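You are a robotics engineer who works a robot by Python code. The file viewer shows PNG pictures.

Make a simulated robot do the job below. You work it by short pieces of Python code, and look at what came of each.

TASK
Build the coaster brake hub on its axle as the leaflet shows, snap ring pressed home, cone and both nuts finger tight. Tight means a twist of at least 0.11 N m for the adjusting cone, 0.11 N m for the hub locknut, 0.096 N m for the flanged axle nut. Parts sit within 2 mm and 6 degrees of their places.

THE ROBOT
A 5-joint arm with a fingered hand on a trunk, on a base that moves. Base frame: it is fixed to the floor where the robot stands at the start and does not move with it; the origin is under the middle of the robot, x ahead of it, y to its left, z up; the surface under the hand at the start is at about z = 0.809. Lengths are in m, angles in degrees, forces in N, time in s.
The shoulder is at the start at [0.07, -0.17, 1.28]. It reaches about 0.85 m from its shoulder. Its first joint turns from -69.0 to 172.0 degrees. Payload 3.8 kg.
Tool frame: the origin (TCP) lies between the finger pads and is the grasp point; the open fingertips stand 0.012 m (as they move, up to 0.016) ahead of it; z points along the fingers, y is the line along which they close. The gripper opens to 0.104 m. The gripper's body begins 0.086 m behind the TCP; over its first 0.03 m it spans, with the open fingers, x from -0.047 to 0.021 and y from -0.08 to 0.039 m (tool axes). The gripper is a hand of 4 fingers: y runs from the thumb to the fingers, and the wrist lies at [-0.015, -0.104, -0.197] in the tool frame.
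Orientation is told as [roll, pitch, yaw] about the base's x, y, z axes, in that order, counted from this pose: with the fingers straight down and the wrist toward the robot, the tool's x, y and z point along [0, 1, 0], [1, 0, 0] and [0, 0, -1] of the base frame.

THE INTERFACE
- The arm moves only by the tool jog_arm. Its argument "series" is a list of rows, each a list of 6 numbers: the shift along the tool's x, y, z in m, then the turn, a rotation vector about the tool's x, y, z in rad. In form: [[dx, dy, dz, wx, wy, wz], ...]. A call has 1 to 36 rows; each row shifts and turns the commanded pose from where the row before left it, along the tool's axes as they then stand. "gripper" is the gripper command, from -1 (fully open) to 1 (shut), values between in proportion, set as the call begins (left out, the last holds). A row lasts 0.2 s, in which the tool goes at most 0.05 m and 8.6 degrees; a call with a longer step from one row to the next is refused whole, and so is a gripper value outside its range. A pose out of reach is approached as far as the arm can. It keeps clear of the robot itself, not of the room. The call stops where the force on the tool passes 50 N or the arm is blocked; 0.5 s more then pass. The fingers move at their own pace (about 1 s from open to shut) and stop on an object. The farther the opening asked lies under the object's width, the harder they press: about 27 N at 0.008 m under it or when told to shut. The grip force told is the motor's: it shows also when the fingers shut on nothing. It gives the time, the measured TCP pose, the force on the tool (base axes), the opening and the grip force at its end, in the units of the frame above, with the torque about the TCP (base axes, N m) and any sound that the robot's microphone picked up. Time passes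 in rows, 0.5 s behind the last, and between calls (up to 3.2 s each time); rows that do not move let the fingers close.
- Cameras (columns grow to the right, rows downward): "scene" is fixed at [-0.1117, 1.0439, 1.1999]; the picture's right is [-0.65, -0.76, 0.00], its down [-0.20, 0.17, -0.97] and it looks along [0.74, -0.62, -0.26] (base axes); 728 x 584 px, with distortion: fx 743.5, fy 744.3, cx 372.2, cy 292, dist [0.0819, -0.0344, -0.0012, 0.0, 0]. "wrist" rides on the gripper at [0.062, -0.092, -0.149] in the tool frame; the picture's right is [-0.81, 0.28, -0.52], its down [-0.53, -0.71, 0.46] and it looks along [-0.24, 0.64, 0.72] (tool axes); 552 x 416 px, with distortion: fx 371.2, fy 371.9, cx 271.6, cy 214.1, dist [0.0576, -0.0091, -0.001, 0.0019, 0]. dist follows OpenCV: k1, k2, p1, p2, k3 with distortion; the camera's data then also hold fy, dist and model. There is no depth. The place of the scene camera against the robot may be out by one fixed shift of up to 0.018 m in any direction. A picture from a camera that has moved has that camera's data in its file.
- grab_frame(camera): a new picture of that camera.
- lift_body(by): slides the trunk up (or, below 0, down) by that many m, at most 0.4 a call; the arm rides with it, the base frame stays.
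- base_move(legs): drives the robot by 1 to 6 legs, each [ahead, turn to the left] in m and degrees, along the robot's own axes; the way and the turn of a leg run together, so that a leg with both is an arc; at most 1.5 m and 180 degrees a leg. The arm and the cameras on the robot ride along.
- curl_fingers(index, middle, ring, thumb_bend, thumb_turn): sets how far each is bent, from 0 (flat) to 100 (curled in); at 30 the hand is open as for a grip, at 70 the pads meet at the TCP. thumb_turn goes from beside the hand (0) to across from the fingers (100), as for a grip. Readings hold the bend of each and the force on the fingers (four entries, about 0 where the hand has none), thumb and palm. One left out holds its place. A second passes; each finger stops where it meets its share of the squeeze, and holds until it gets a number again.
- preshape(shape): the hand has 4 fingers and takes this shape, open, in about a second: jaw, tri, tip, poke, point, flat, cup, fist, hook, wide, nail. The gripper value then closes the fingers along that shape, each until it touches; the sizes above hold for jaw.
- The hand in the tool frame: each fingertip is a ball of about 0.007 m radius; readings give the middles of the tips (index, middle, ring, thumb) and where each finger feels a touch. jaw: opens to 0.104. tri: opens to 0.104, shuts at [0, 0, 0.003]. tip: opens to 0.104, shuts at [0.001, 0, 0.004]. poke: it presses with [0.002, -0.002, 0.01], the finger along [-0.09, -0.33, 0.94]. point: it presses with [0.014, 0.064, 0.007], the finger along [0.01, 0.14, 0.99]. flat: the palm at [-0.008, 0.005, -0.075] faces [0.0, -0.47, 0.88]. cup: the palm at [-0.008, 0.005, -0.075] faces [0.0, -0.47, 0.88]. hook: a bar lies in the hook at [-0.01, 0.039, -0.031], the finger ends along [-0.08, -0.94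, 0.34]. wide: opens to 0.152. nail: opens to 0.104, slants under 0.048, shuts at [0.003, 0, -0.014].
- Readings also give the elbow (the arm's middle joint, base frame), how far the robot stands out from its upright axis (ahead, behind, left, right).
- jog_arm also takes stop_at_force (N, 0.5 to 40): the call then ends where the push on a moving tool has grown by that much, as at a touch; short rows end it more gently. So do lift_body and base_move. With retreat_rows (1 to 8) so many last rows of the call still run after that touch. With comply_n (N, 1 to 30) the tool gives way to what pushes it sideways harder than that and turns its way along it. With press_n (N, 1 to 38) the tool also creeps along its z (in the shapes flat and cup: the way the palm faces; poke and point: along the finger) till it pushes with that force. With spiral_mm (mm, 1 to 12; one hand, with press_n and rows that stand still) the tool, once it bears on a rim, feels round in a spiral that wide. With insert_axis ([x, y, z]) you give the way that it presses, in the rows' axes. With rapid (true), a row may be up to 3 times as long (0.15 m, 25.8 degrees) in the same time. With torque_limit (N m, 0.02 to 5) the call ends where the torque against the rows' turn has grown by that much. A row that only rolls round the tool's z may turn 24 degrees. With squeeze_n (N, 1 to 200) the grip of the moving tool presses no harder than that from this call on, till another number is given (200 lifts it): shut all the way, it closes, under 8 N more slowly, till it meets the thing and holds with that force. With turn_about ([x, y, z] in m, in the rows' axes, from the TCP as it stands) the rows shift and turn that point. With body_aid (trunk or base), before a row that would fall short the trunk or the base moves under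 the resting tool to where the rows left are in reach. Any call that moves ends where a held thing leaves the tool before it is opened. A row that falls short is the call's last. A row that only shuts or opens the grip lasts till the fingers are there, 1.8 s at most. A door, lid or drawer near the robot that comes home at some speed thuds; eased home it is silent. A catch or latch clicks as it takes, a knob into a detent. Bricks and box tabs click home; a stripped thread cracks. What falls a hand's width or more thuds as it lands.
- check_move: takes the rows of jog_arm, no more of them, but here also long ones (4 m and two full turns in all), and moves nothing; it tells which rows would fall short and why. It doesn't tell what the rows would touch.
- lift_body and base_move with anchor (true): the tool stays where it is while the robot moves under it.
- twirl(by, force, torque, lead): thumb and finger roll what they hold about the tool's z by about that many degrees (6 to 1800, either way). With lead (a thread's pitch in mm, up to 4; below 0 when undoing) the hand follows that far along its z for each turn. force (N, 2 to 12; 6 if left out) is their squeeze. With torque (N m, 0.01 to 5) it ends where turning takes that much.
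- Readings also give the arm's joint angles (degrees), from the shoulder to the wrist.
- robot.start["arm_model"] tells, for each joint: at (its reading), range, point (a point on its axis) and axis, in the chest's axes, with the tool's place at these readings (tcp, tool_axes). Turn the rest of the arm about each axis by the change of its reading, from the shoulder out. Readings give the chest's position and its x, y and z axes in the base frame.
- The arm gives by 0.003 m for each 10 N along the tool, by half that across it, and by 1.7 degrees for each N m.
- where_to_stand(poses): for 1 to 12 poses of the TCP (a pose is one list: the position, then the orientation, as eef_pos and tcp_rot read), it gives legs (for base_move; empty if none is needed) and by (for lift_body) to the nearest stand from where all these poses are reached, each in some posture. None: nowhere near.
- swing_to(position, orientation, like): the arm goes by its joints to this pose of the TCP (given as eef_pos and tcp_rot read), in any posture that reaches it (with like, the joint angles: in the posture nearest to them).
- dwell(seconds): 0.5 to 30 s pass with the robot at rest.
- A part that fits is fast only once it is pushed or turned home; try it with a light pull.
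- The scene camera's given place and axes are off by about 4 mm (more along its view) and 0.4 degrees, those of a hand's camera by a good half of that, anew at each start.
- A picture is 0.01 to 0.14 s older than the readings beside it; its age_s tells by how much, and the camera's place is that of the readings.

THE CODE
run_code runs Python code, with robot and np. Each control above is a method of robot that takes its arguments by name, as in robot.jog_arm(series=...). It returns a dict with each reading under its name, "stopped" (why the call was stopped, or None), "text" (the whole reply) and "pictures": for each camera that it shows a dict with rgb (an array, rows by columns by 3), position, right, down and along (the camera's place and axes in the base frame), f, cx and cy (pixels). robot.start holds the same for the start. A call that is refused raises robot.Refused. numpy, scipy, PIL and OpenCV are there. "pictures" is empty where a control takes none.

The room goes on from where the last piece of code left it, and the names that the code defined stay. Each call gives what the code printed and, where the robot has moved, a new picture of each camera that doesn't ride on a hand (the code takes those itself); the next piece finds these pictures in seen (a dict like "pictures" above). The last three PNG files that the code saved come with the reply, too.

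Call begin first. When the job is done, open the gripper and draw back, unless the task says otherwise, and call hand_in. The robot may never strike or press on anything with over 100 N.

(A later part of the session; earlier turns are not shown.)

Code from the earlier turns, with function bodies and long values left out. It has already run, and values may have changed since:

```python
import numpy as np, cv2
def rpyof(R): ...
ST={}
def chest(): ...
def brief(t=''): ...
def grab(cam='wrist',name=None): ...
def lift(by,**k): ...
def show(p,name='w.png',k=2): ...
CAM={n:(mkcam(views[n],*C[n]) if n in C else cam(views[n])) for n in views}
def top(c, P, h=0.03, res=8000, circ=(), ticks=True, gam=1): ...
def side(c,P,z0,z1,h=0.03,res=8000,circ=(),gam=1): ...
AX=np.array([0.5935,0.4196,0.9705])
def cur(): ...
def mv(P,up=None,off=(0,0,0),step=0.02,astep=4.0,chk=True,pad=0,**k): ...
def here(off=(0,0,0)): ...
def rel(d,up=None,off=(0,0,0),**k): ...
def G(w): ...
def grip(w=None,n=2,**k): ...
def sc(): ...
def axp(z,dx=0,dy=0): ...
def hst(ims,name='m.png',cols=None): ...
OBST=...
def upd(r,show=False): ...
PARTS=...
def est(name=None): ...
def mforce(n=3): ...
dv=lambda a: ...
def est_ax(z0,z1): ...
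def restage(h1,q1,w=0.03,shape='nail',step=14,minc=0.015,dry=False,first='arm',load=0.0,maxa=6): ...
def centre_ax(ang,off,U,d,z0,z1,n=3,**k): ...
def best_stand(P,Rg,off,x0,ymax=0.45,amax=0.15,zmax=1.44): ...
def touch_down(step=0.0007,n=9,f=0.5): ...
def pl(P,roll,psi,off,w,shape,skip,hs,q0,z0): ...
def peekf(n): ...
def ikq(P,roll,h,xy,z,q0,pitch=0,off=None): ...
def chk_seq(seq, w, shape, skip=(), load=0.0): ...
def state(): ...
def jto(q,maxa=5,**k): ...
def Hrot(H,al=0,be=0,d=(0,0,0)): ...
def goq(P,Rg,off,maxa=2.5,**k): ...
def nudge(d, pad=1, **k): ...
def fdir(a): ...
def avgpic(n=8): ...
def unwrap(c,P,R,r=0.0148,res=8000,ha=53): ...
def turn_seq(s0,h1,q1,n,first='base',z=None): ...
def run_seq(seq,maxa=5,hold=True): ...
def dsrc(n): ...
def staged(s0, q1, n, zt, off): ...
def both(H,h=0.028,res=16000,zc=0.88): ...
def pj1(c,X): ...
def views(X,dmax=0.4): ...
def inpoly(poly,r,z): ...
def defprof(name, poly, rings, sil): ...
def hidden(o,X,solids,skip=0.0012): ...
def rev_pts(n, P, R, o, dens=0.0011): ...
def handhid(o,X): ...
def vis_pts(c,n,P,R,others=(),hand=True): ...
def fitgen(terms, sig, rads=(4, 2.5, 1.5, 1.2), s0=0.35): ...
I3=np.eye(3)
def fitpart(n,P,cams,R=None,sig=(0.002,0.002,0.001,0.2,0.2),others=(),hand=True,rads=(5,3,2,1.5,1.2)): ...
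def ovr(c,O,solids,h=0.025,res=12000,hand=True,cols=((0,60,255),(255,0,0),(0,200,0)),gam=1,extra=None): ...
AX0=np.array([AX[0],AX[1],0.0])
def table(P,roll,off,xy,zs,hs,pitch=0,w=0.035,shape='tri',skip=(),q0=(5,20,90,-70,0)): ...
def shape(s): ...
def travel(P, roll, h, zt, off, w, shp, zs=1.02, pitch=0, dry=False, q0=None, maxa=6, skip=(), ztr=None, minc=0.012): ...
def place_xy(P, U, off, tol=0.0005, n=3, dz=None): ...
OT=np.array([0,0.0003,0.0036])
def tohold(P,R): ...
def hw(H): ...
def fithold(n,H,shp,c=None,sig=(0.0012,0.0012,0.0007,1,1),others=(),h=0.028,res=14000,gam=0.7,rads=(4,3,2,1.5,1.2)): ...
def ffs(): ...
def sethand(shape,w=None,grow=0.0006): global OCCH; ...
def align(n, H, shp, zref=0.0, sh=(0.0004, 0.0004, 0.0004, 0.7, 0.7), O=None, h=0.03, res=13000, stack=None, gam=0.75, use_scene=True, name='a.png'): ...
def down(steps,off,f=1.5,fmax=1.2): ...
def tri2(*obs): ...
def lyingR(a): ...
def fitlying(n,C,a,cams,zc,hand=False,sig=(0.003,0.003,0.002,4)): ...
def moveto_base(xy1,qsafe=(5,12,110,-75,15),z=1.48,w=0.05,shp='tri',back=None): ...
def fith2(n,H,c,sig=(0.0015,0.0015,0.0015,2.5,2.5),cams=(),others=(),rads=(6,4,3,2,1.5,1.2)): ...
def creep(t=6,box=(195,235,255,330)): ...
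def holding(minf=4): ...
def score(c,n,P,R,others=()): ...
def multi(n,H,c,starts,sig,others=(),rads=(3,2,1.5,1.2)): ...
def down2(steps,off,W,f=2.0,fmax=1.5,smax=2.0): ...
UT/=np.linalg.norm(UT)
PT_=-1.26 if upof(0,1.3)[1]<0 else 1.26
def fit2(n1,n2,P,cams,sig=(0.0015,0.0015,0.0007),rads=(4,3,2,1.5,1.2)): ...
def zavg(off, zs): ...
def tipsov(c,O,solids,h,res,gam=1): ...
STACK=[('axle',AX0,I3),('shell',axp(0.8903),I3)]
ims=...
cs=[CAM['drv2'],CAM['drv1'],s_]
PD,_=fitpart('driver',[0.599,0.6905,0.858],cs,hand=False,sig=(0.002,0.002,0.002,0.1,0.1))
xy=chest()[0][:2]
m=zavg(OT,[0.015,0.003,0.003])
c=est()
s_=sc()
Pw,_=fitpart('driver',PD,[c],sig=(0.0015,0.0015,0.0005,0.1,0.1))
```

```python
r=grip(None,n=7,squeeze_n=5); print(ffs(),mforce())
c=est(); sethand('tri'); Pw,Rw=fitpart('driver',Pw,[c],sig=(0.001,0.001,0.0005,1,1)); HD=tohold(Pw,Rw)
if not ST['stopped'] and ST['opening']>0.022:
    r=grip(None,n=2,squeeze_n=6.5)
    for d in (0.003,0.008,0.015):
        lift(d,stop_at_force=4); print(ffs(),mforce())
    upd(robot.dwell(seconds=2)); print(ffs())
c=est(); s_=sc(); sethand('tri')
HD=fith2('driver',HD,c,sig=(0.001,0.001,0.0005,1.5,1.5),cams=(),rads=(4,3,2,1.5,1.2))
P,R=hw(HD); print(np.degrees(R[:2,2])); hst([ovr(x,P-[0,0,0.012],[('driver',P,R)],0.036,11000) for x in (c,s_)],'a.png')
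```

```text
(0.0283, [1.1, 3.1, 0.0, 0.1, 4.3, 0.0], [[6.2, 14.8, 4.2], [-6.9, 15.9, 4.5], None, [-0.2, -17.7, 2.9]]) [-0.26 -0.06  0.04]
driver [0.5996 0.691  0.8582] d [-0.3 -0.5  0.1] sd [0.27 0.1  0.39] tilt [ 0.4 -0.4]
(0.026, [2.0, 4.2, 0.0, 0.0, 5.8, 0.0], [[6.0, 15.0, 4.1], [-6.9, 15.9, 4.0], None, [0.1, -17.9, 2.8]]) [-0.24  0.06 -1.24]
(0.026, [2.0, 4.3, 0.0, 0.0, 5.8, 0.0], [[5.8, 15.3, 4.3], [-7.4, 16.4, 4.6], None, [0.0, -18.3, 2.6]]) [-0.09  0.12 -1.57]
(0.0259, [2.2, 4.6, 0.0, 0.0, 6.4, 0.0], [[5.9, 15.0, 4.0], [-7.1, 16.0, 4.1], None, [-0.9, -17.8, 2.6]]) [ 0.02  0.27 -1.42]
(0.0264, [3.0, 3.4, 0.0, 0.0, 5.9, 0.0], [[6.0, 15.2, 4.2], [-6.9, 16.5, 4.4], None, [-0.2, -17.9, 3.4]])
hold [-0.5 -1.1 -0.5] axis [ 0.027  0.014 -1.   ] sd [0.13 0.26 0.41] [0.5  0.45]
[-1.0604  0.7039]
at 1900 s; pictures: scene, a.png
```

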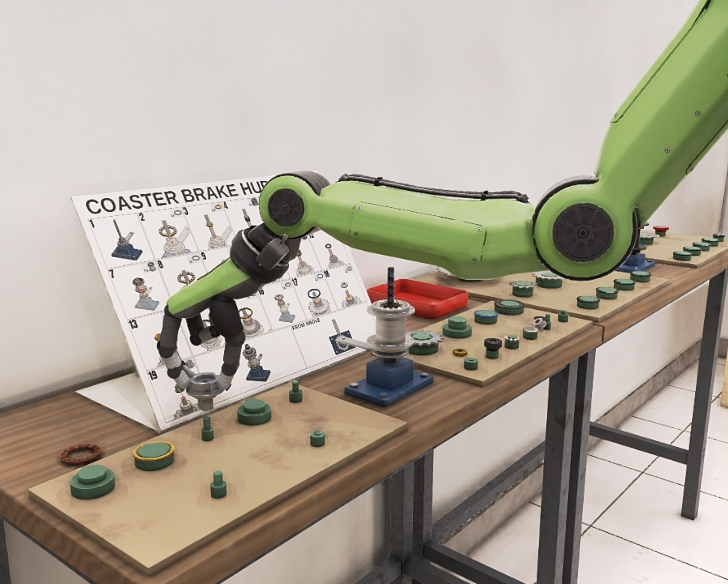

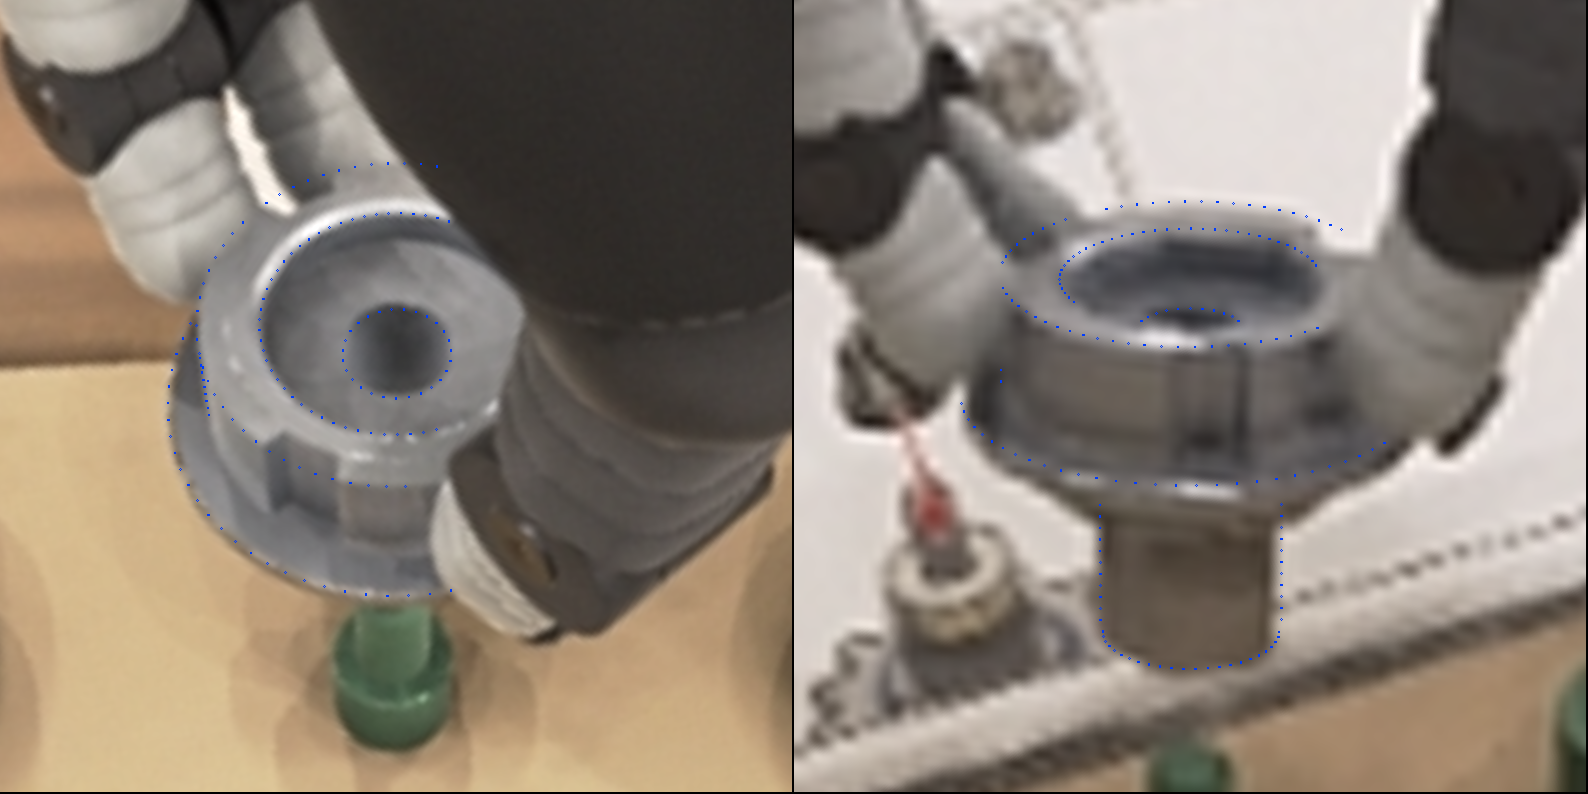

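```python
PARTS['driver']=(0.5996,0.6904,0.007,0.836); OBST.pop('driver',None)
ODb=HD[0]+HD[1]@np.array([0,0,-0.036]); UD=HD[1][:,2]
travel(axp(0.985),0,10,1.47,ODb,0.028,'tri',zs=0.992,pitch=PT_,maxa=5); print(ffs())
c=est(); s_=sc(); sethand('tri'); HD=fith2('driver',HD,c,sig=(0.0006,0.0006,0.0004,1,1),cams=(s_,),rads=(3,2,1.5,1.2),others=STACK)
ODb=HD[0]+HD[1]@np.array([0,0,-0.036]); UD=HD[1][:,2]
mv(np.r_[AX[:2],here(ODb)[2]],UD,ODb,pad=1); c=place_xy(AX,UD,ODb,tol=0.0003,n=2)
lift(0.973-here(ODb)[2],stop_at_force=2)
STACK=[('axle',AX0,I3),('shell',axp(0.8903),I3)]
e=align('driver',HD,'tri',-0.036,O=axp(0.985),h=0.036,res=12500,gam=1)
```

```text
travel (0.0478, (47.8, 'thumb0', 'axle'), (0.149, 'wrist-axle'), [0.594, 0.421, 1.027]) 1.026 psi 18.0 q [17.0, -5.0, 92.0, -70.0, -8.0] end (0.0411, (41.1, 'thumb0', 'axle'), (0.142, 'wrist-axle'))
 t 1907.1 p [0.5938, 0.4284, 1.0209] rpy [0.2, -1.2, 18.8] F [0.0, 0.5, 0.3] T [0.05, 0.02, 0.02] op 0.0256 g 5.6 q [16.6, -5.4, 91.6, -70.2, -8.3] base [0.0047, 0.4262, 10.7] cz 1.4708
(0.0256, [2.8, 3.5, 0.1, 0.0, 5.7, 0.0], [[6.2, 14.6, 4.8], [-6.8, 15.7, 5.2], None, [0.1, -18.7, 2.5]])
hold [-0.8 -0.8 -0.1] axis [-0.005  0.021 -1.   ] sd [0.07 0.1  0.12] [0.37 0.33]
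n 71 off [0.25 0.09] z 0.9725 dhold [ 0.1 -0.4  0.1] cam [ 0.2 -0.1 -0.2] axis [ 0.3 -0.4]
at 1910 s; pictures: scene, a.png
```

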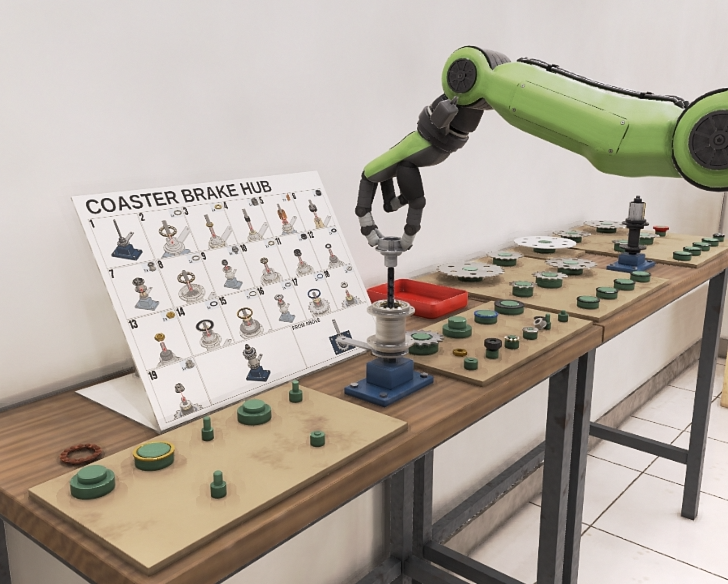

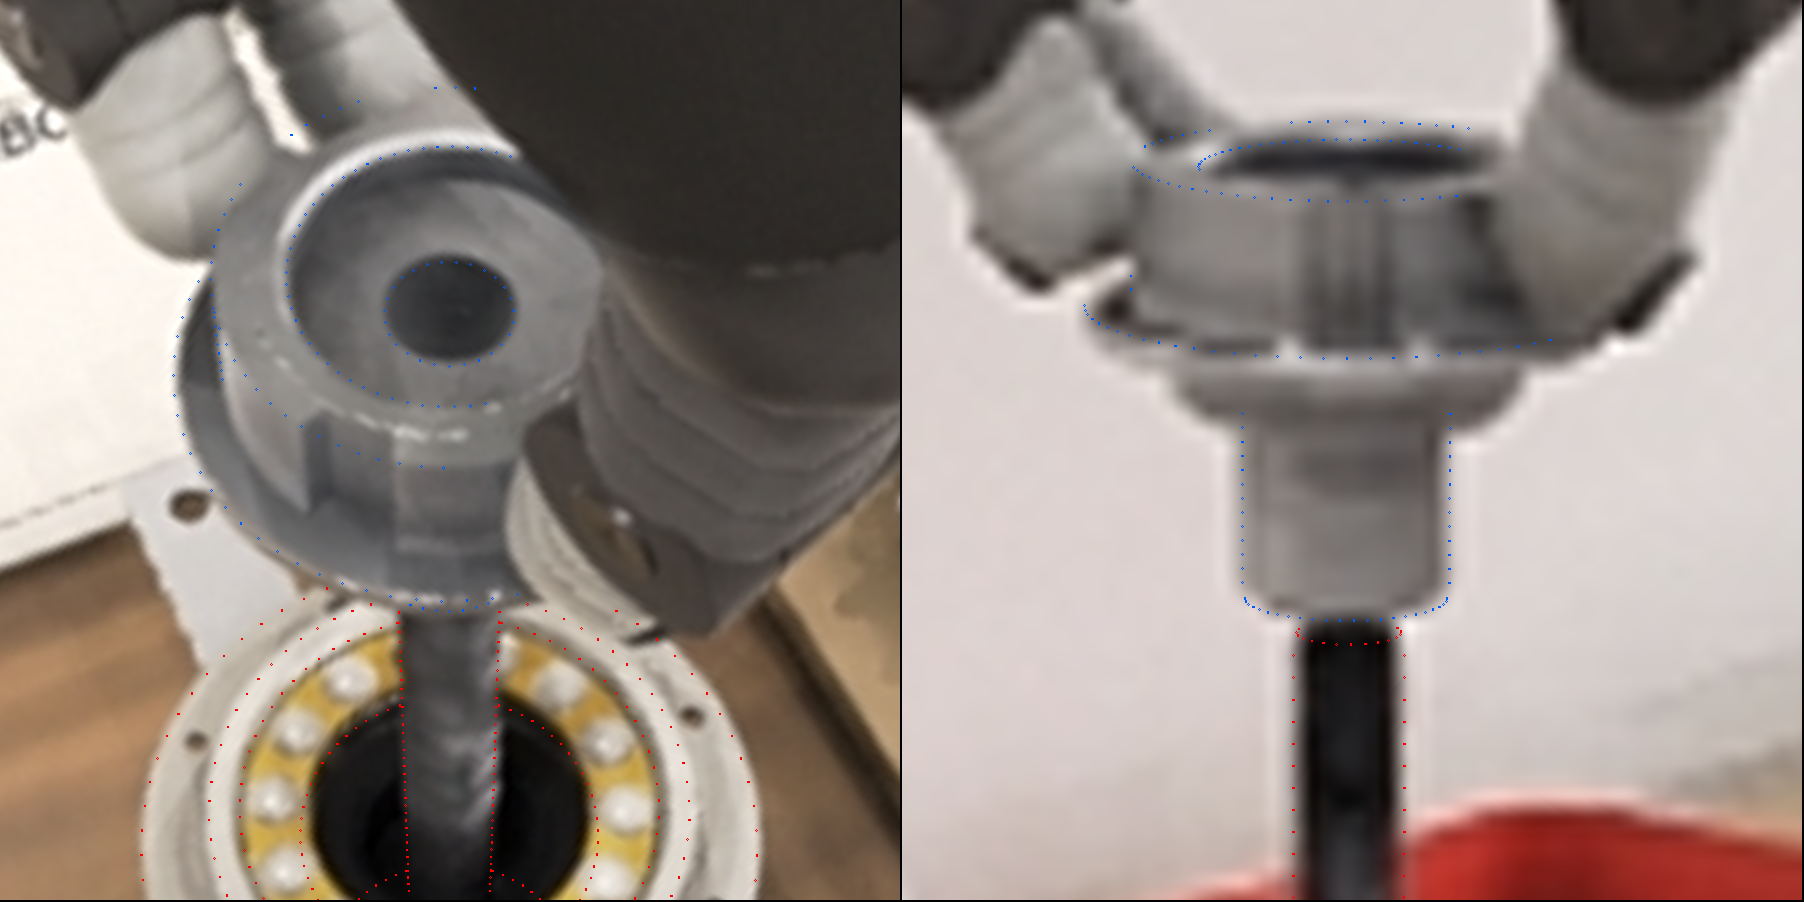

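```python
rel(-dv(48)*0.00065,None,ODb,pad=1,chk=False)
WD=np.array([0,0,-1.4])
ok=down2([0.002,0.0015,0.0015,0.003,0.008,0.015],ODb,WD,f=1.5,fmax=1.0,smax=1.8)
e=align('driver',HD,'tri',-0.036,O=here(ODb)+[0,0,0.015],h=0.036,res=12500,gam=1)
```

```text
[0.5929 0.4197 0.97  ] [-0.01  0.08  0.09] [2.9, 3.6, 0.0, 0.1, 6.0, 0.0] 
[0.593  0.4197 0.9685] [ 0.08 -0.41  0.11] [2.9, 3.6, 0.1, 0.0, 5.9, 0.0] 
[0.5929 0.4199 0.9661] [-0.25  0.02 -0.14] [2.8, 3.9, 0.1, 0.0, 6.1, 0.0] 
[0.5922 0.4204 0.9643] [-0.2   0.16  0.21] [2.7, 4.0, 0.0, 0.0, 6.0, 0.0] 
[0.5927 0.4205 0.9566] [0.1  0.2  0.15] [2.8, 4.4, 0.0, 0.0, 5.8, 0.1] 
STOPPED: the force on the tool changed by as much as was asked; the commanded pose is now the measured one
[0.5924 0.4202 0.9422] [0.48 0.1  0.13] [3.0, 4.4, 0.0, 0.0, 6.2, 0.0] the force on the tool changed by as much as was asked; the commanded pose is now the measured one
n 59 off [ 0.74 -0.66] z 0.9422 dhold [ 0.   0.  -0.2] cam [ 0.5 -0.3 -0.1] axis [-0.6  0.3]
at 1921 s; pictures: scene, a.png
```

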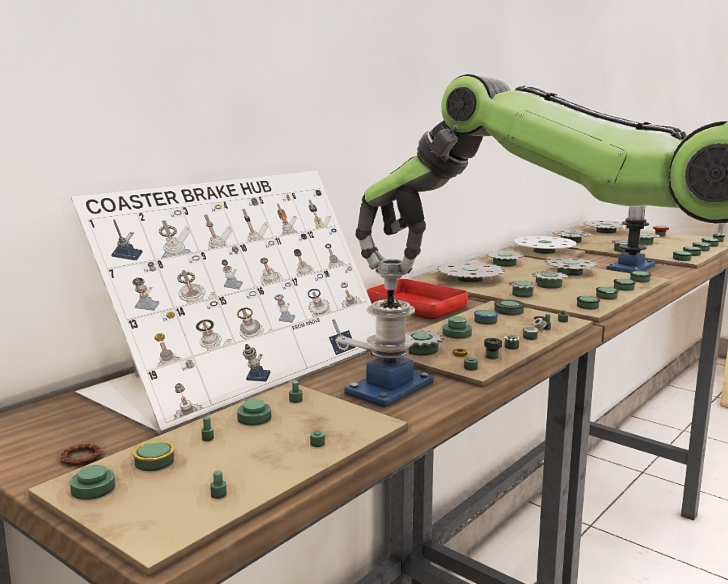

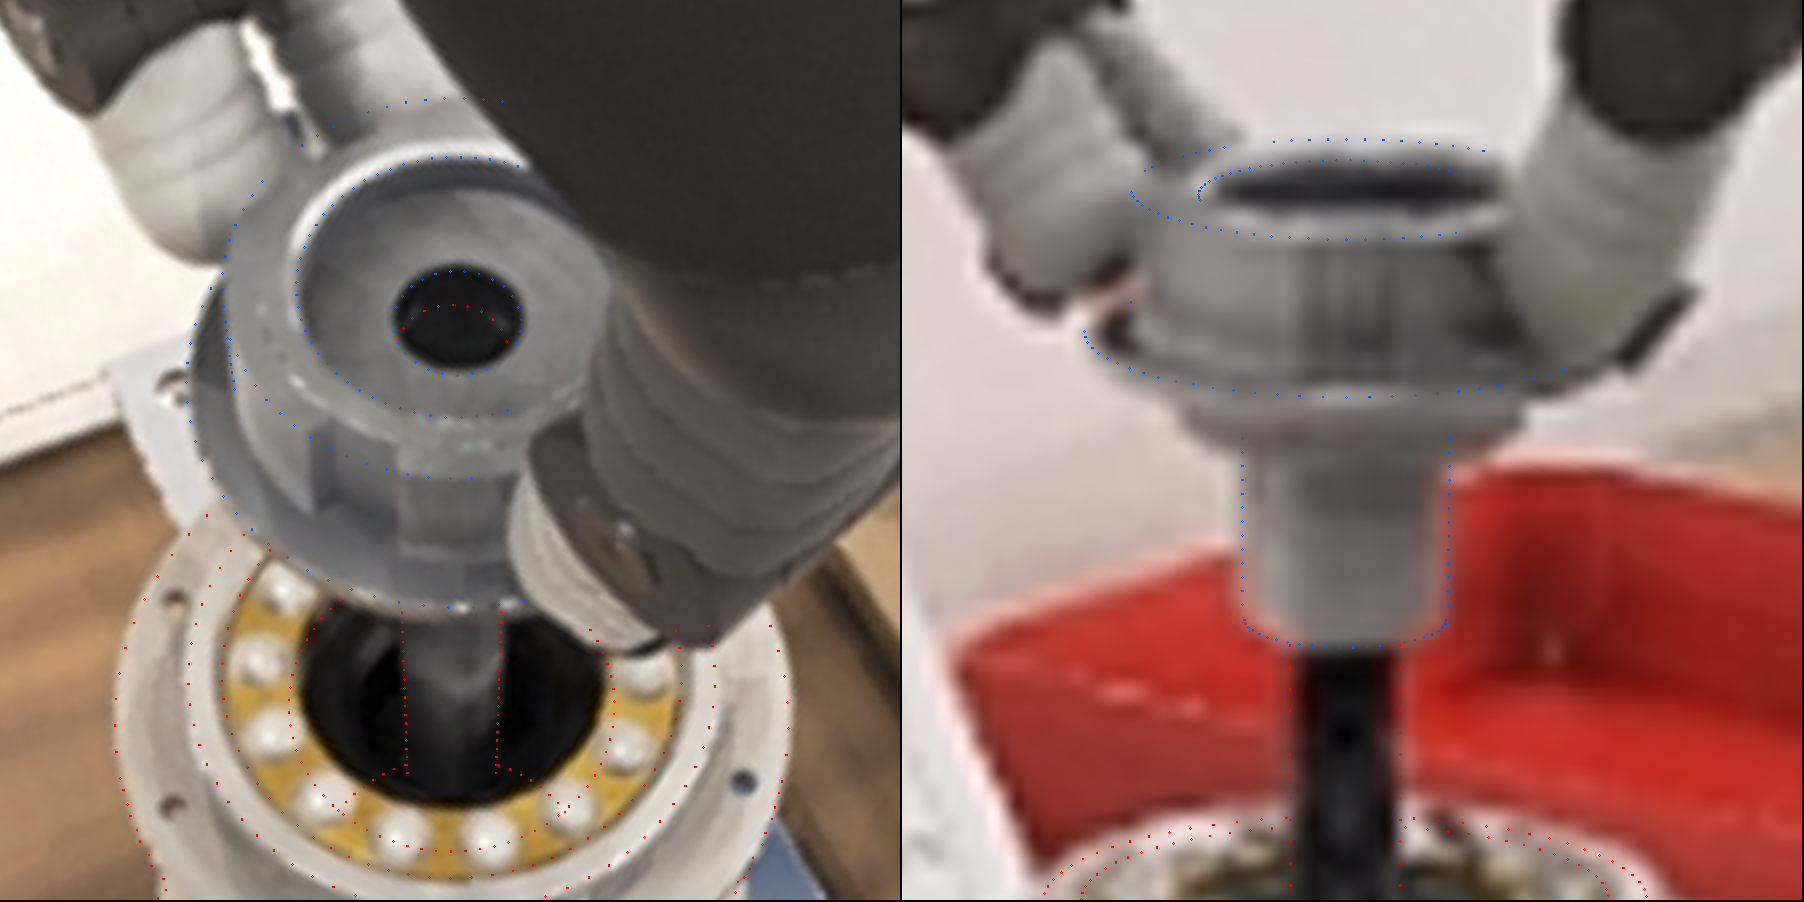

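```python
state()
for n in ['down2','down','grip','align','travel','fith2','fitpart','fit2','tipsov','ovr','zavg','place_xy','defprof']:
    try:
        dsrc(n)
    except Exception as e:
        print(n,e)
print(HD,ODb,WD)
```

```text
down2 : steps =>d; lift d neg f ('stop_at_force',) () ; ST stopped [] =>st; mforce () W - =>F; print np round here off () 4 () np round F 2 () ST finger forces [] st ? ;  () ; st ? F 2 [] fmax bool(>) ? np hypot F 0 [] F 1 [] () smax bool(>) ? ; ;
down : steps =>d; lift d neg f ('stop_at_force',) () ; ST stopped [] =>st; mforce () =>F; print np round here off () 4 () F ST finger forces [] st ? ;  () ; st ? F 2 [] fmax bool(>) ? np hypot F 0 [] F 1 [] () 2.5 bool(>) ? ; ;
grip : jog 0 6 * n * gripper w ? 1.0 G w () k () ret
align : stack ? STACK stack est () =>c; sc () =>s_; sethand shp () ; hw H () c n [] 12 bool(>=) ? 0.0003 0.0008 =>se; np r_ sh None 3 np radians sh 3 None () ('se', 'se') se [] =>sig; P R n <code> P R n <code> =>ps; stack <code> c pw sw True range len stack () () =>i; c i sw <code> i pw sw <code> True ; =>i; + =>terms; use_scene ? terms append s_ ps stack <code> True () ; fitgen terms sig (3, 2, 1.5, 1.2) () =>x; =>C; pw x () =>_; =>Pp; =>Rp; Pp x 5 8 + Rp None None 2 [] zref * + =>Q; Q None 2 AX None 2 - =>e; print n c n [] off np round e 1000.0 * 2 () z round Q 2 [] 4 () dhold np round x None 3 1000.0 * 1 () cam np round x 5 8 1000.0 * 1 () axis np round np degrees Rp None 2 2 [] () 1 () () ; O ? Q O =>O; name ? hst ovr ('c', 'O') pw x () sw x () + ('h', 'res') ((0, 90, 255), (255, 0, 0)) gam ('cols', 'gam') () ovr ('s_', 'O') ps x () stack =>a; =>b; =>d; a b SCB + d ; =>d; =>b; =>a; + ('h', 'res') ((0, 90, 255), (255, 0, 0)) gam ('cols', 'gam') () name () ; LAST update ('c', 's_') tohold Pp Rp () Q ('c', 's', 'H', 'Q')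 () ; e ret ; =>i; ; =>d; =>b; =>a;
travel : np array P float () =>P; upof ('roll', 'pitch') () =>U; state () =>h0; =>xy; =>z0; =>q; np array off float () =>off; ztr ? min 1.48 max z0 ('zt', 'zt') zs + P 2 [] - () () ztr =>ztr; here off () =>p0; h0 xy z0 q h0 xy ztr q =>seq; cur () 1 [] T EZ @ =>u0; p0 2 [] ztr + z0 - =>za; q =>qa; za zs 0.005 - bool(<) ? np linspace za zs int np ceil zs za - 0.04 / () () 1 + () 1 None =>z_; ik np r_ p0 None 2 z_ [] u0 off qa chat h0 xy ztr () () =>qa; =>e; =>_; seq append h0 xy ztr qa () ; ; ik ('P', 'U') ('off', 'q0') ? (5, 10, 95, -60, 10) q0 chat h xy zt () () =>qf; =>e; =>Rf; e 0.002 bool(<) ? unreachable qf e () P 2 [] ztr + zt - =>zb; =>dn; qf =>qb; zb zs 0.005 - bool(<) ? np linspace zb zs int np ceil zs zb - 0.04 / () () 1 + () 1 None =>z_; dn append qb () ; ik np r_ P None 2 z_ [] ('U', 'off') qb chat h xy ztr () () =>qb; =>e; =>_; ; abs h h0 - () 3 bool(>) ? max 1 int np ceil np abs qb qa - () max () 35 / () () () 1 =>n; None =>best; ('arm', 'base') =>first; seq turn_seq h0 xy ztr qa h qb n first () 1 None + dn None None -1 [] =>x; h xy ztr x ; =>x; + =>s2; chk_seq s2 len seq () 1 - None ('w', 'shp') skip () =>wst; =>zm; best ? wst 0 [] best 0 [] 0 [] bool(>) ? wst zm s2 =>best; ; best =>wst; =>zm; =>s2; s2 h xy zt qf + =>s2; print travel wst zm psi round yawof Rf () 1 () q np round qf () tolist () end chk_seq s2 -2 None ('w', 'shp') skip () 0 [] None 3 () ; dry ? s2 ret wst 0 [] minc bool(>) ? z0 =>zc; s2 1 None =>hh; =>_; =>zz; =>qq; zz zc 0.002 + bool(>) ? lift zz chest () 0 [] 2 [] - () ; zz =>zc; np abs qq qnow () - () max () 1.0 bool(>) ? jto qq maxa () get stopped () ? ; abs hh heading () - () 1.2 bool(>) ? turn hh () ; ST stopped [] ? ; zz zc 0.002 - bool(<) ? lift zz chest () 0 [] 2 [] - () ; zz =>zc; ST stopped [] ?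 ; ; brief () ; ; =>x;
fith2 : hw H () np r_ sig None 3 np radians sig 3 None () [] =>sg; cur () 1 [] P R Rt n <code> =>fp; fitgen c tuple cams () + =>('k', 'k'); fp others <code> True ; =>k; ('sg', 'rads') () =>('x', 'C'); fp x () =>('_', 'P2'); =>R2; tohold ('P2', 'R2') () =>H2; print hold np round H2 0 [] 1000.0 * 1 () axis np round H2 1 [] None None 2 [] 3 () sd np round np sqrt np diag C () () None 3 1000.0 * 2 () np round np degrees np sqrt np diag C () () 3 None () 2 () () ; H2 ret ; =>k;
fitpart : R ? I3 R np array P float () np r_ sig None 3 np radians sig 3 None () [] =>sg; P R n <code> =>fp; fitgen cams =>('c', 'c'); fp others <code> hand ; =>c; ('sg', 'rads') () =>('x', 'C'); fp x () =>('_', 'P2'); =>R2; print n np round P2 4 () d np round x None 3 1000.0 * 1 () sd np round np sqrt np diag C () () None 3 1000.0 * 2 () tilt np round np degrees x 3 5 () 1 () () ; ('P2', 'R2') ret ; =>c;
fit2 : np array P float () =>terms; cams =>('c', 'terms'); c P n1 <code> P n2 <code> True c P n2 <code> P n1 <code> True += =>terms; ; fitgen ('terms', 'sig') rads () =>('x', 'C'); print n1 np round P x + 4 () np round x 1000.0 * 1 () () ; P x + ret
tipsov : Image fromarray ovr ('c', 'O') ('solids', 'h') ('res', 'gam') ('gam',) () () =>im; cur () =>('t', 'Rt'); t np array ST fingertips [] () Rt T @ + =>tp; mark ('im', 'c') np array O () tp (0, 1, 3) [] ('h', 'res') 0.007 (0, 255, 255) () ; mark ('im', 'c') np array O () tp (0, 1, 3) [] ('h', 'res') 0.0002 (0, 255, 255) () ; np array im () ret
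ovr : np array O float () =>O; np array c position [] () =>('o', 'O'); o - =>('f', 'f'); np linalg norm f () /= =>f; np cross f EZ () =>('eu', 'eu'); np linalg norm eu () /= =>eu; np cross ('eu', 'f') () =>ev; warp ('c', 'O') ('eu', 'ev') ('h', 'h') neg ('h', 'res') () =>a; gam 1 bool(!=) ? 255 np clip a 0 255 () 255.0 / gam ** * =>a; Image fromarray np asarray a () astype np uint8 () () =>im; enumerate solids () =>i; =>n; =>P; =>R; vis_pts c n P R enumerate solids () =>j; =>s; j i bool(!=) ? s ; =>s; =>j; hand () =>X; =>T; len X () ? mark ('im', 'c') O X R T @ P + ('h', 'res') 7e-05 cols min i len cols () 1 - () [] () ; ; extra ? mark ('im', 'c') ('O', 'extra') ('h', 'res') 0.0003 (255, 0, 255) () ; np array im () ret ; =>s; =>j;
zavg : =>out; 0 =>tot; zs =>d; lift d neg 2 ('stop_at_force',) () ; ('tot', 'd') += =>tot; est () ; out append here off () 0 0 tot + () ; ST stopped [] ? ; ; np mean out 0 () 0 0 tot - =>m; print avg np round m 4 () np round np std out 0 () 1000.0 * 1 () () ; m ret
place_xy : range n 1 + () =>i; est () =>c; np array P () None 2 here off () None 2 - =>e; np abs e () max () tol bool(<) ? ('i', 'n') bool(==) ? ; c ret mv here off () np r_ ('e', 'i') 0 bool(==) ? 1 0.7 * 0 [] + ('U', 'off') 1 0.01 False ('pad', 'step', 'chk') () ; ; ret
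defprof : dict np array poly float () 0.001 * np array rings float () reshape -1 2 () 0.001 * np array sil float () reshape -1 4 () 0.001 * ('poly', 'rings', 'sil') () PROF name
(array([-0.0008, -0.0008, -0.0001]), array([[-0.638 ,  0.77  , -0.0046],
       [ 0.7698,  0.6379,  0.0206],
       [ 0.0188,  0.0096, -0.9998]])) [-0.0007 -0.0016  0.0359] [ 0.   0.  -1.4]
at 1921 s; pictures: none, as the robot has not moved
```

```python
print(here(ODb))
down2([0.01,0.01,0.006,0.004,0.003,0.003],ODb,WD,f=2.5)
brief()
c=grab('wrist') if False else est()
show(c['rgb'],'a') if False else None
dsrc('show');dsrc('crop');dsrc('hst');dsrc('est');dsrc('sc');dsrc('top');dsrc('side')
```

```text
[0.5932 0.4193 0.9426]
[0.5918 0.4197 0.9325] [0.16 0.5  0.15] [2.6, 3.5, 0.0, 0.1, 5.8, 0.1] 
[0.5932 0.4201 0.9235] [ 0.51  0.09 -0.13] [2.7, 3.6, 0.0, 0.0, 5.8, 0.0] 
[0.5935 0.42   0.916 ] [-0.04  0.46  0.47] [2.4, 3.7, 0.0, 0.0, 5.6, 0.1] 
[0.5931 0.4186 0.913 ] [0.34 0.49 0.04] [2.5, 4.0, 0.1, 0.0, 5.7, 0.1] 
[0.5931 0.42   0.9097] [ 0.   -0.07  0.11] [2.6, 3.8, 0.1, 0.1, 6.2, 0.0] 
[0.5932 0.4207 0.9075] [-0.24 -0.05  0.  ] [2.9, 3.9, 0.1, 0.0, 6.2, 0.0] 
 t 1930.7 p [0.5939, 0.4219, 0.9434] rpy [-0.4, -0.8, 18.2] F [0.4, -0.4, -1.0] T [-0.02, -0.01, -0.01] op 0.0245 g 6.8 q [16.4, -4.6, 91.0, -69.8, -7.8] base [0.0047, 0.4262, 10.7] cz 1.3979
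show : Image fromarray p rgb [] () resize int p rgb [] shape 1 [] k * () int p rgb [] shape 0 [] k * () Image BICUBIC () save name () ;
crop : isinstance p dict () ? p rgb [] p =>rgb; Image fromarray rgb () crop box () =>('im', 'im'); resize int im width k * () int im height k * () Image BICUBIC () =>im; grid ? ImageDraw Draw im () =>d; range box 0 [] grid // 1 + grid * box 2 [] grid () =>u; d line u 0.5 + box 0 [] - k * 0 u 0.5 + box 0 [] - k * 8 (255, 0, 0) ('fill',) () ; d text u 0.5 + box 0 [] - k * 2 + 8 str u () (255, 0, 0) ('fill',) () ; ; range box 1 [] grid // 1 + grid * box 3 [] grid () =>v; d line 0 v 0.5 + box 1 [] - k * 8 v 0.5 + box 1 [] - k * (255, 0, 0) ('fill',) () ; d text 10 v 0.5 + box 1 [] - k * 5 - str v () (255, 0, 0) ('fill',) () ; ; name ? im save name () ; im ret
hst : cols ? ; len ims () =>cols; =>rows; range 0 len ims () cols () =>i; ('ims', 'i') ('i', 'cols') + =>g; max <code> g () () =>('H', 'rows'); append np hstack g =>a; np pad a 0 ('H', 'a') shape 0 [] - 2 + (0, 2) (0, 0) () ; =>a; () () ; ; max <code> rows () () =>Wd; Image fromarray np vstack rows =>r; np pad r (0, 0) 0 ('Wd', 'r') shape 1 [] - (0, 0) () ; =>r; () () =>im; max im size () 1900 bool(>) ? 1900 max im size () / =>('k', 'im'); resize int im width k * () int im height k * () Image LANCZOS () =>im; im save name () ; ; =>a; ; =>r;
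est : name ? snap name () grab () =>p; localize p () =>c; np array ST fingertips [] () c tips c tcp [] copy () =>('t0', 't0'); copy () =>t; EST pop goal None () =>g; c n [] 4 bool(<) ? g ? g 3 [] ? g 2 [] 0.025 bool(<) ? ST get stopped () ? g 0 [] c R [] g 1 [] @ - =>pr; np abs ('pr', 't') - () max () 0.003 bool(<) ? 0.6 t * 0.4 pr * + =>t; c position [] ('t', 't0') - + c position ('t', 'c') tcp LM ? EST update ('t', 'c') R [] ST time [] ('t', 'R', 'time') () ; setocc len LM () 2 bool(>) ? LM 2 [] tip () ; LM None 2 =>('m', 'x'); np r_ 0.0005 3 * 1e-06 len x () 3 - * [] =>sg; fitmodel ('m', 'x') ('sg', 'c') (4, 2, 1.5) ('rads',) () None 3 x None 3 - =>('d', 'c'); position [] d - c position ('t', 'd') - c tcp d 1000.0 * c lm EST update c tcp [] c R [] ST time [] ('t', 'R', 'time') () ; name ? c CAM name c ret
sc : scam grab scene () () ret
top : np array P float () =>P; warp ('c', 'P') np array (0, -1.0, 0) () np array (1.0, 0, 0) () ('h', 'h') neg ('h', 'res') () =>a; gam 1 bool(!=) ? 255 a 255.0 / gam ** * astype np uint8 () =>a; Image fromarray a () =>im; ImageDraw Draw im () =>('d', 'h'); res * =>m; circ =>('r', 'd'); ellipse ('m', 'r') res * - ('m', 'r') res * - ('m', 'r') res * + ('m', 'r') res * + (255, 0, 0) ('outline',) () ; ; d line m 5 - ('m', 'm') 5 + m (255, 0, 0) ('fill',) () ; d line ('m', 'm') 5 - ('m', 'm') 5 + (255, 0, 0) ('fill',) () ; ticks ? range int h 200 * () neg int h 200 * () 1 + () =>k; ('m', 'k') 0.005 * res * + =>('t', 'd'); line t 0 t 6 (255, 0, 0) ('fill',) () ; d line 0 t 6 t (255, 0, 0) ('fill',) () ; k 2 % 0 bool(==) ? d text t 6 - 7 str -5 k * () (255, 0, 0) ('fill',) () ; d text 8 t 5 - str -5 k * () (255, 0, 0) ('fill',) () ; ; np array im () ret
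side : np array P 0 [] P 1 [] 0.0 () =>('P', 'P'); c position [] - =>f; 0 f 2 f np linalg norm f () /= =>f; np cross f (0, 0, 1.0) () =>eu; warp ('c', 'P') eu np array (0, 0, 1.0) () ('h', 'z0') ('z1', 'res') () =>a; gam 1 bool(!=) ? 255 a 255.0 / gam ** * astype np uint8 () =>a; Image fromarray a () =>im; ImageDraw Draw im () =>('d', 'h'); res * =>m; np arange np ceil z0 200 * () 200 / z1 0.005 () =>z; ('z1', 'z') - res * =>('t', 'd'); line 0 t 6 t (255, 0, 0) ('fill',) () ; d line m 2 - ('t', 'm') 2 + t (255, 0, 0) ('fill',) () ; round z 200 * () 2 % 0 bool(==) ? d text 8 t 5 - %.0f z 1000 * % (255, 0, 0) ('fill',) () ; ; range int h 200 * () neg int h 200 * () 1 + () =>k; m k 0.005 * res * + =>('t', 'd'); line t 0 t 6 (255, 0, 0) ('fill',) () ; k 2 % 0 bool(==) ? d text t 6 - 7 str 5 k * () (255, 0, 0) ('fill',) () ; ; circ =>r; =>z; np linspace 0 2 np pi * 60 () =>('a', 'P'); np c_ r np cos a () * r np sin a () * z 0 a * + [] + =>X; c position [] =>o; P o - f @ X o - f @ / =>t; o X o - t None None None [] * + =>Y; d line Y =>y; m y P - eu @ res * + z1 y 2 [] - res * ; =>y; (0, 255, 0) ('fill',) () ; ; np array im () ret ; =>y;
at 1931 s; pictures: scene
```

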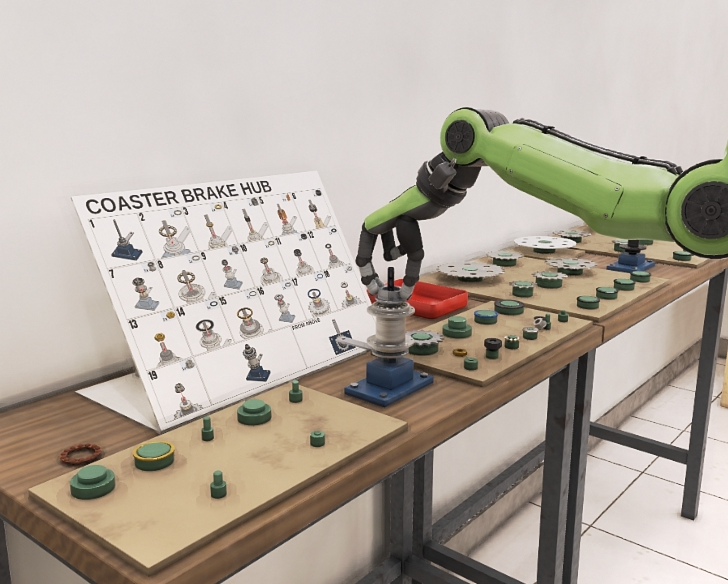

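```python
down2([0.003,0.002,0.002,0.002,0.0015,0.0015,0.001],ODb,WD,f=2.5,fmax=2.0)
brief()
c=est(); s_=sc()
hst([ovr(c,np.r_[AX[:2],0.925],[],0.045,8000),ovr(s_,np.r_[AX[:2],0.925],[],0.045,8000)],'a.png')
```

```text
[0.5929 0.4199 0.9042] [-0.09  0.07  0.21] [2.8, 3.8, 0.0, 0.0, 6.3, 0.0] 
[0.5924 0.4204 0.9016] [0.08 0.57 0.4 ] [2.9, 3.9, 0.0, 0.0, 6.4, 0.1] 
[0.5931 0.4186 0.8992] [0.41 1.61 0.83] [3.1, 4.3, 0.1, 0.0, 6.5, 0.0] 
[0.5922 0.4192 0.8998] [-0.28  1.21  3.63] [2.7, 4.7, 0.0, 0.0, 6.7, 0.0] 
 t 1936.2 p [0.5929, 0.4203, 0.9357] rpy [-0.3, -0.9, 18.2] F [1.0, 0.3, 2.0] T [-0.01, -0.08, 0.01] op 0.0274 g 6.0 q [16.5, -4.7, 91.4, -70.2, -7.8] base [0.0047, 0.4262, 10.7] cz 1.388
at 1936 s; pictures: scene, a.png
```

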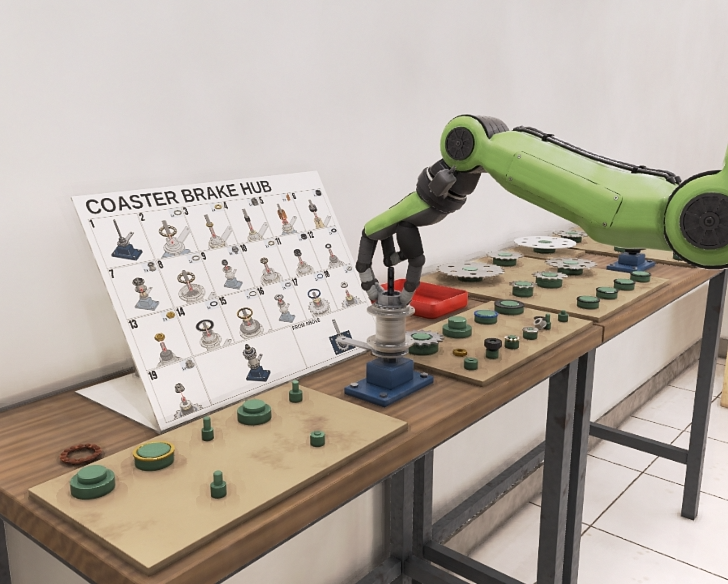

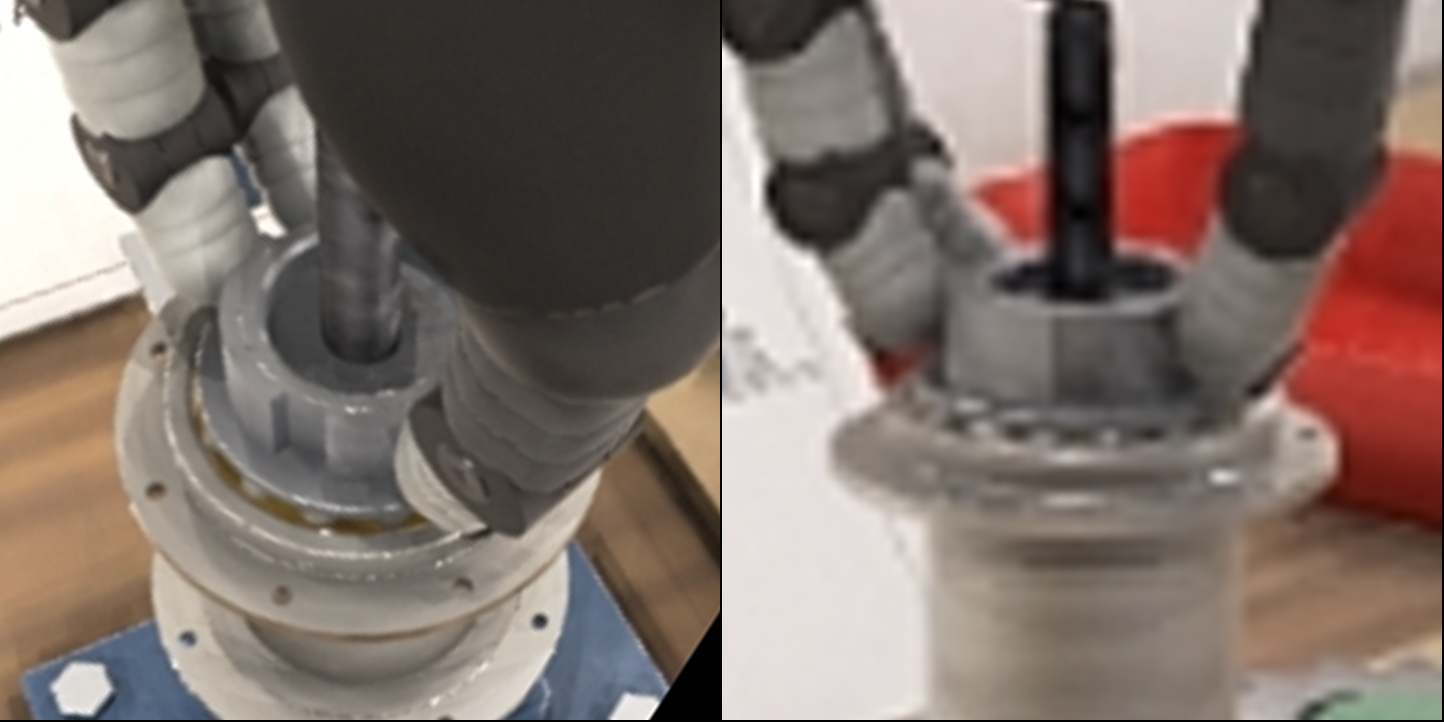

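```python
lift(0.0006)
grip(None,n=4,squeeze_n=2); brief()
grip(0.036,n=4); brief(); print(ST['finger_forces'])
grip(0.048,n=4); brief(); print(ST['finger_forces'])
lift(0.02,stop_at_force=3); brief()
c=est('drv_a'); s_=sc()
hst([ovr(c,np.r_[AX[:2],0.925],[],0.045,8000),ovr(s_,np.r_[AX[:2],0.925],[],0.045,8000)],'a.png')
```

```text
t 1938.0 p [0.5922, 0.4201, 0.9343] rpy [-0.3, -0.9, 18.2] F [1.1, 1.6, 1.6] T [-0.03, -0.02, -0.01] op 0.0286 g 2.0 q [16.4, -4.6, 91.5, -70.3, -7.8] base [0.0047, 0.4262, 10.7] cz 1.388
 t 1939.5 p [0.5936, 0.4204, 0.9348] rpy [-0.3, -0.9, 18.1] F [-1.3, 0.6, -0.3] T [0.01, -0.01, -0.01] op 0.0342 g 0.1 q [16.4, -4.6, 91.4, -70.2, -7.8] base [0.0047, 0.4262, 10.7] cz 1.388
Traceback (most recent call last):
  File "code330", line 3, in <module>
    grip(0.036,n=4); brief(); print(ST['finger_forces'])
                                    ~~^^^^^^^^^^^^^^^^^
KeyError: 'finger_forces'
at 1940 s; pictures: scene
```

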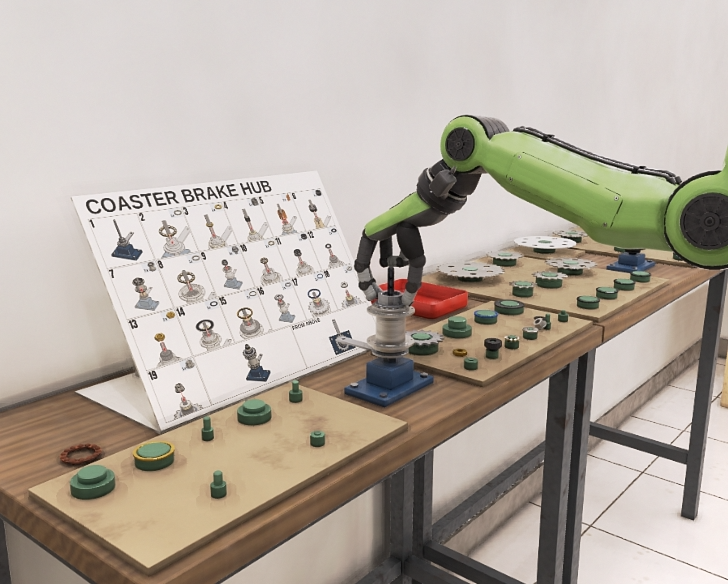

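```python
print(list(ST.keys()))
grip(0.05,n=4); brief(); print(ST['finger forces'])
lift(0.02,stop_at_force=3); brief()
c=est('drv_a'); s_=sc()
hst([ovr(c,np.r_[AX[:2],0.925],[],0.045,8000),ovr(s_,np.r_[AX[:2],0.925],[],0.045,8000)],'a.png')
```

```text
['stopped', 'text', 'time', 'eef_pos', 'tcp_rot', 'ft_force', 'ft_torque', 'opening', 'grip_force', 'shape', 'bend', 'finger forces', 'fingertips', 'joint angles', 'elbow', 'trunk travel left (down, up)', 'robot x, y, heading', 'stands out', 'chest position', 'chest axes', 'arm_model', "joints allow a turn about the tool's z of", 'out of reach, approached as far as the arm can', 'stopped in row 4', 'stopped in row 2', 'stopped in row 5', 'stops so far', 'stopped in leg 3', 'stopped in leg 1', 'stopped in row 3', 'stopped in row 6', 'mean force']
 t 1940.9 p [0.5936, 0.4205, 0.9347] rpy [-0.3, -0.9, 18.1] F [0.6, 0.6, 0.4] T [0.02, 0.03, 0.01] op 0.0472 g 0.0 q [16.4, -4.6, 91.4, -70.2, -7.8] base [0.0047, 0.4262, 10.7] cz 1.388
[0.2, 0.1, 0.0, 0.0, 0.0, 0.0]
 t 1942.8 p [0.5941, 0.4207, 0.9543] rpy [-0.3, -0.9, 18.1] F [0.1, -0.5, -1.2] T [-0.02, -0.02, 0.01] op 0.0472 g 0.1 q [16.5, -4.6, 91.5, -70.3, -7.8] base [0.0047, 0.4262, 10.7] cz 1.4068
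at 1943 s; pictures: scene, a.png
```

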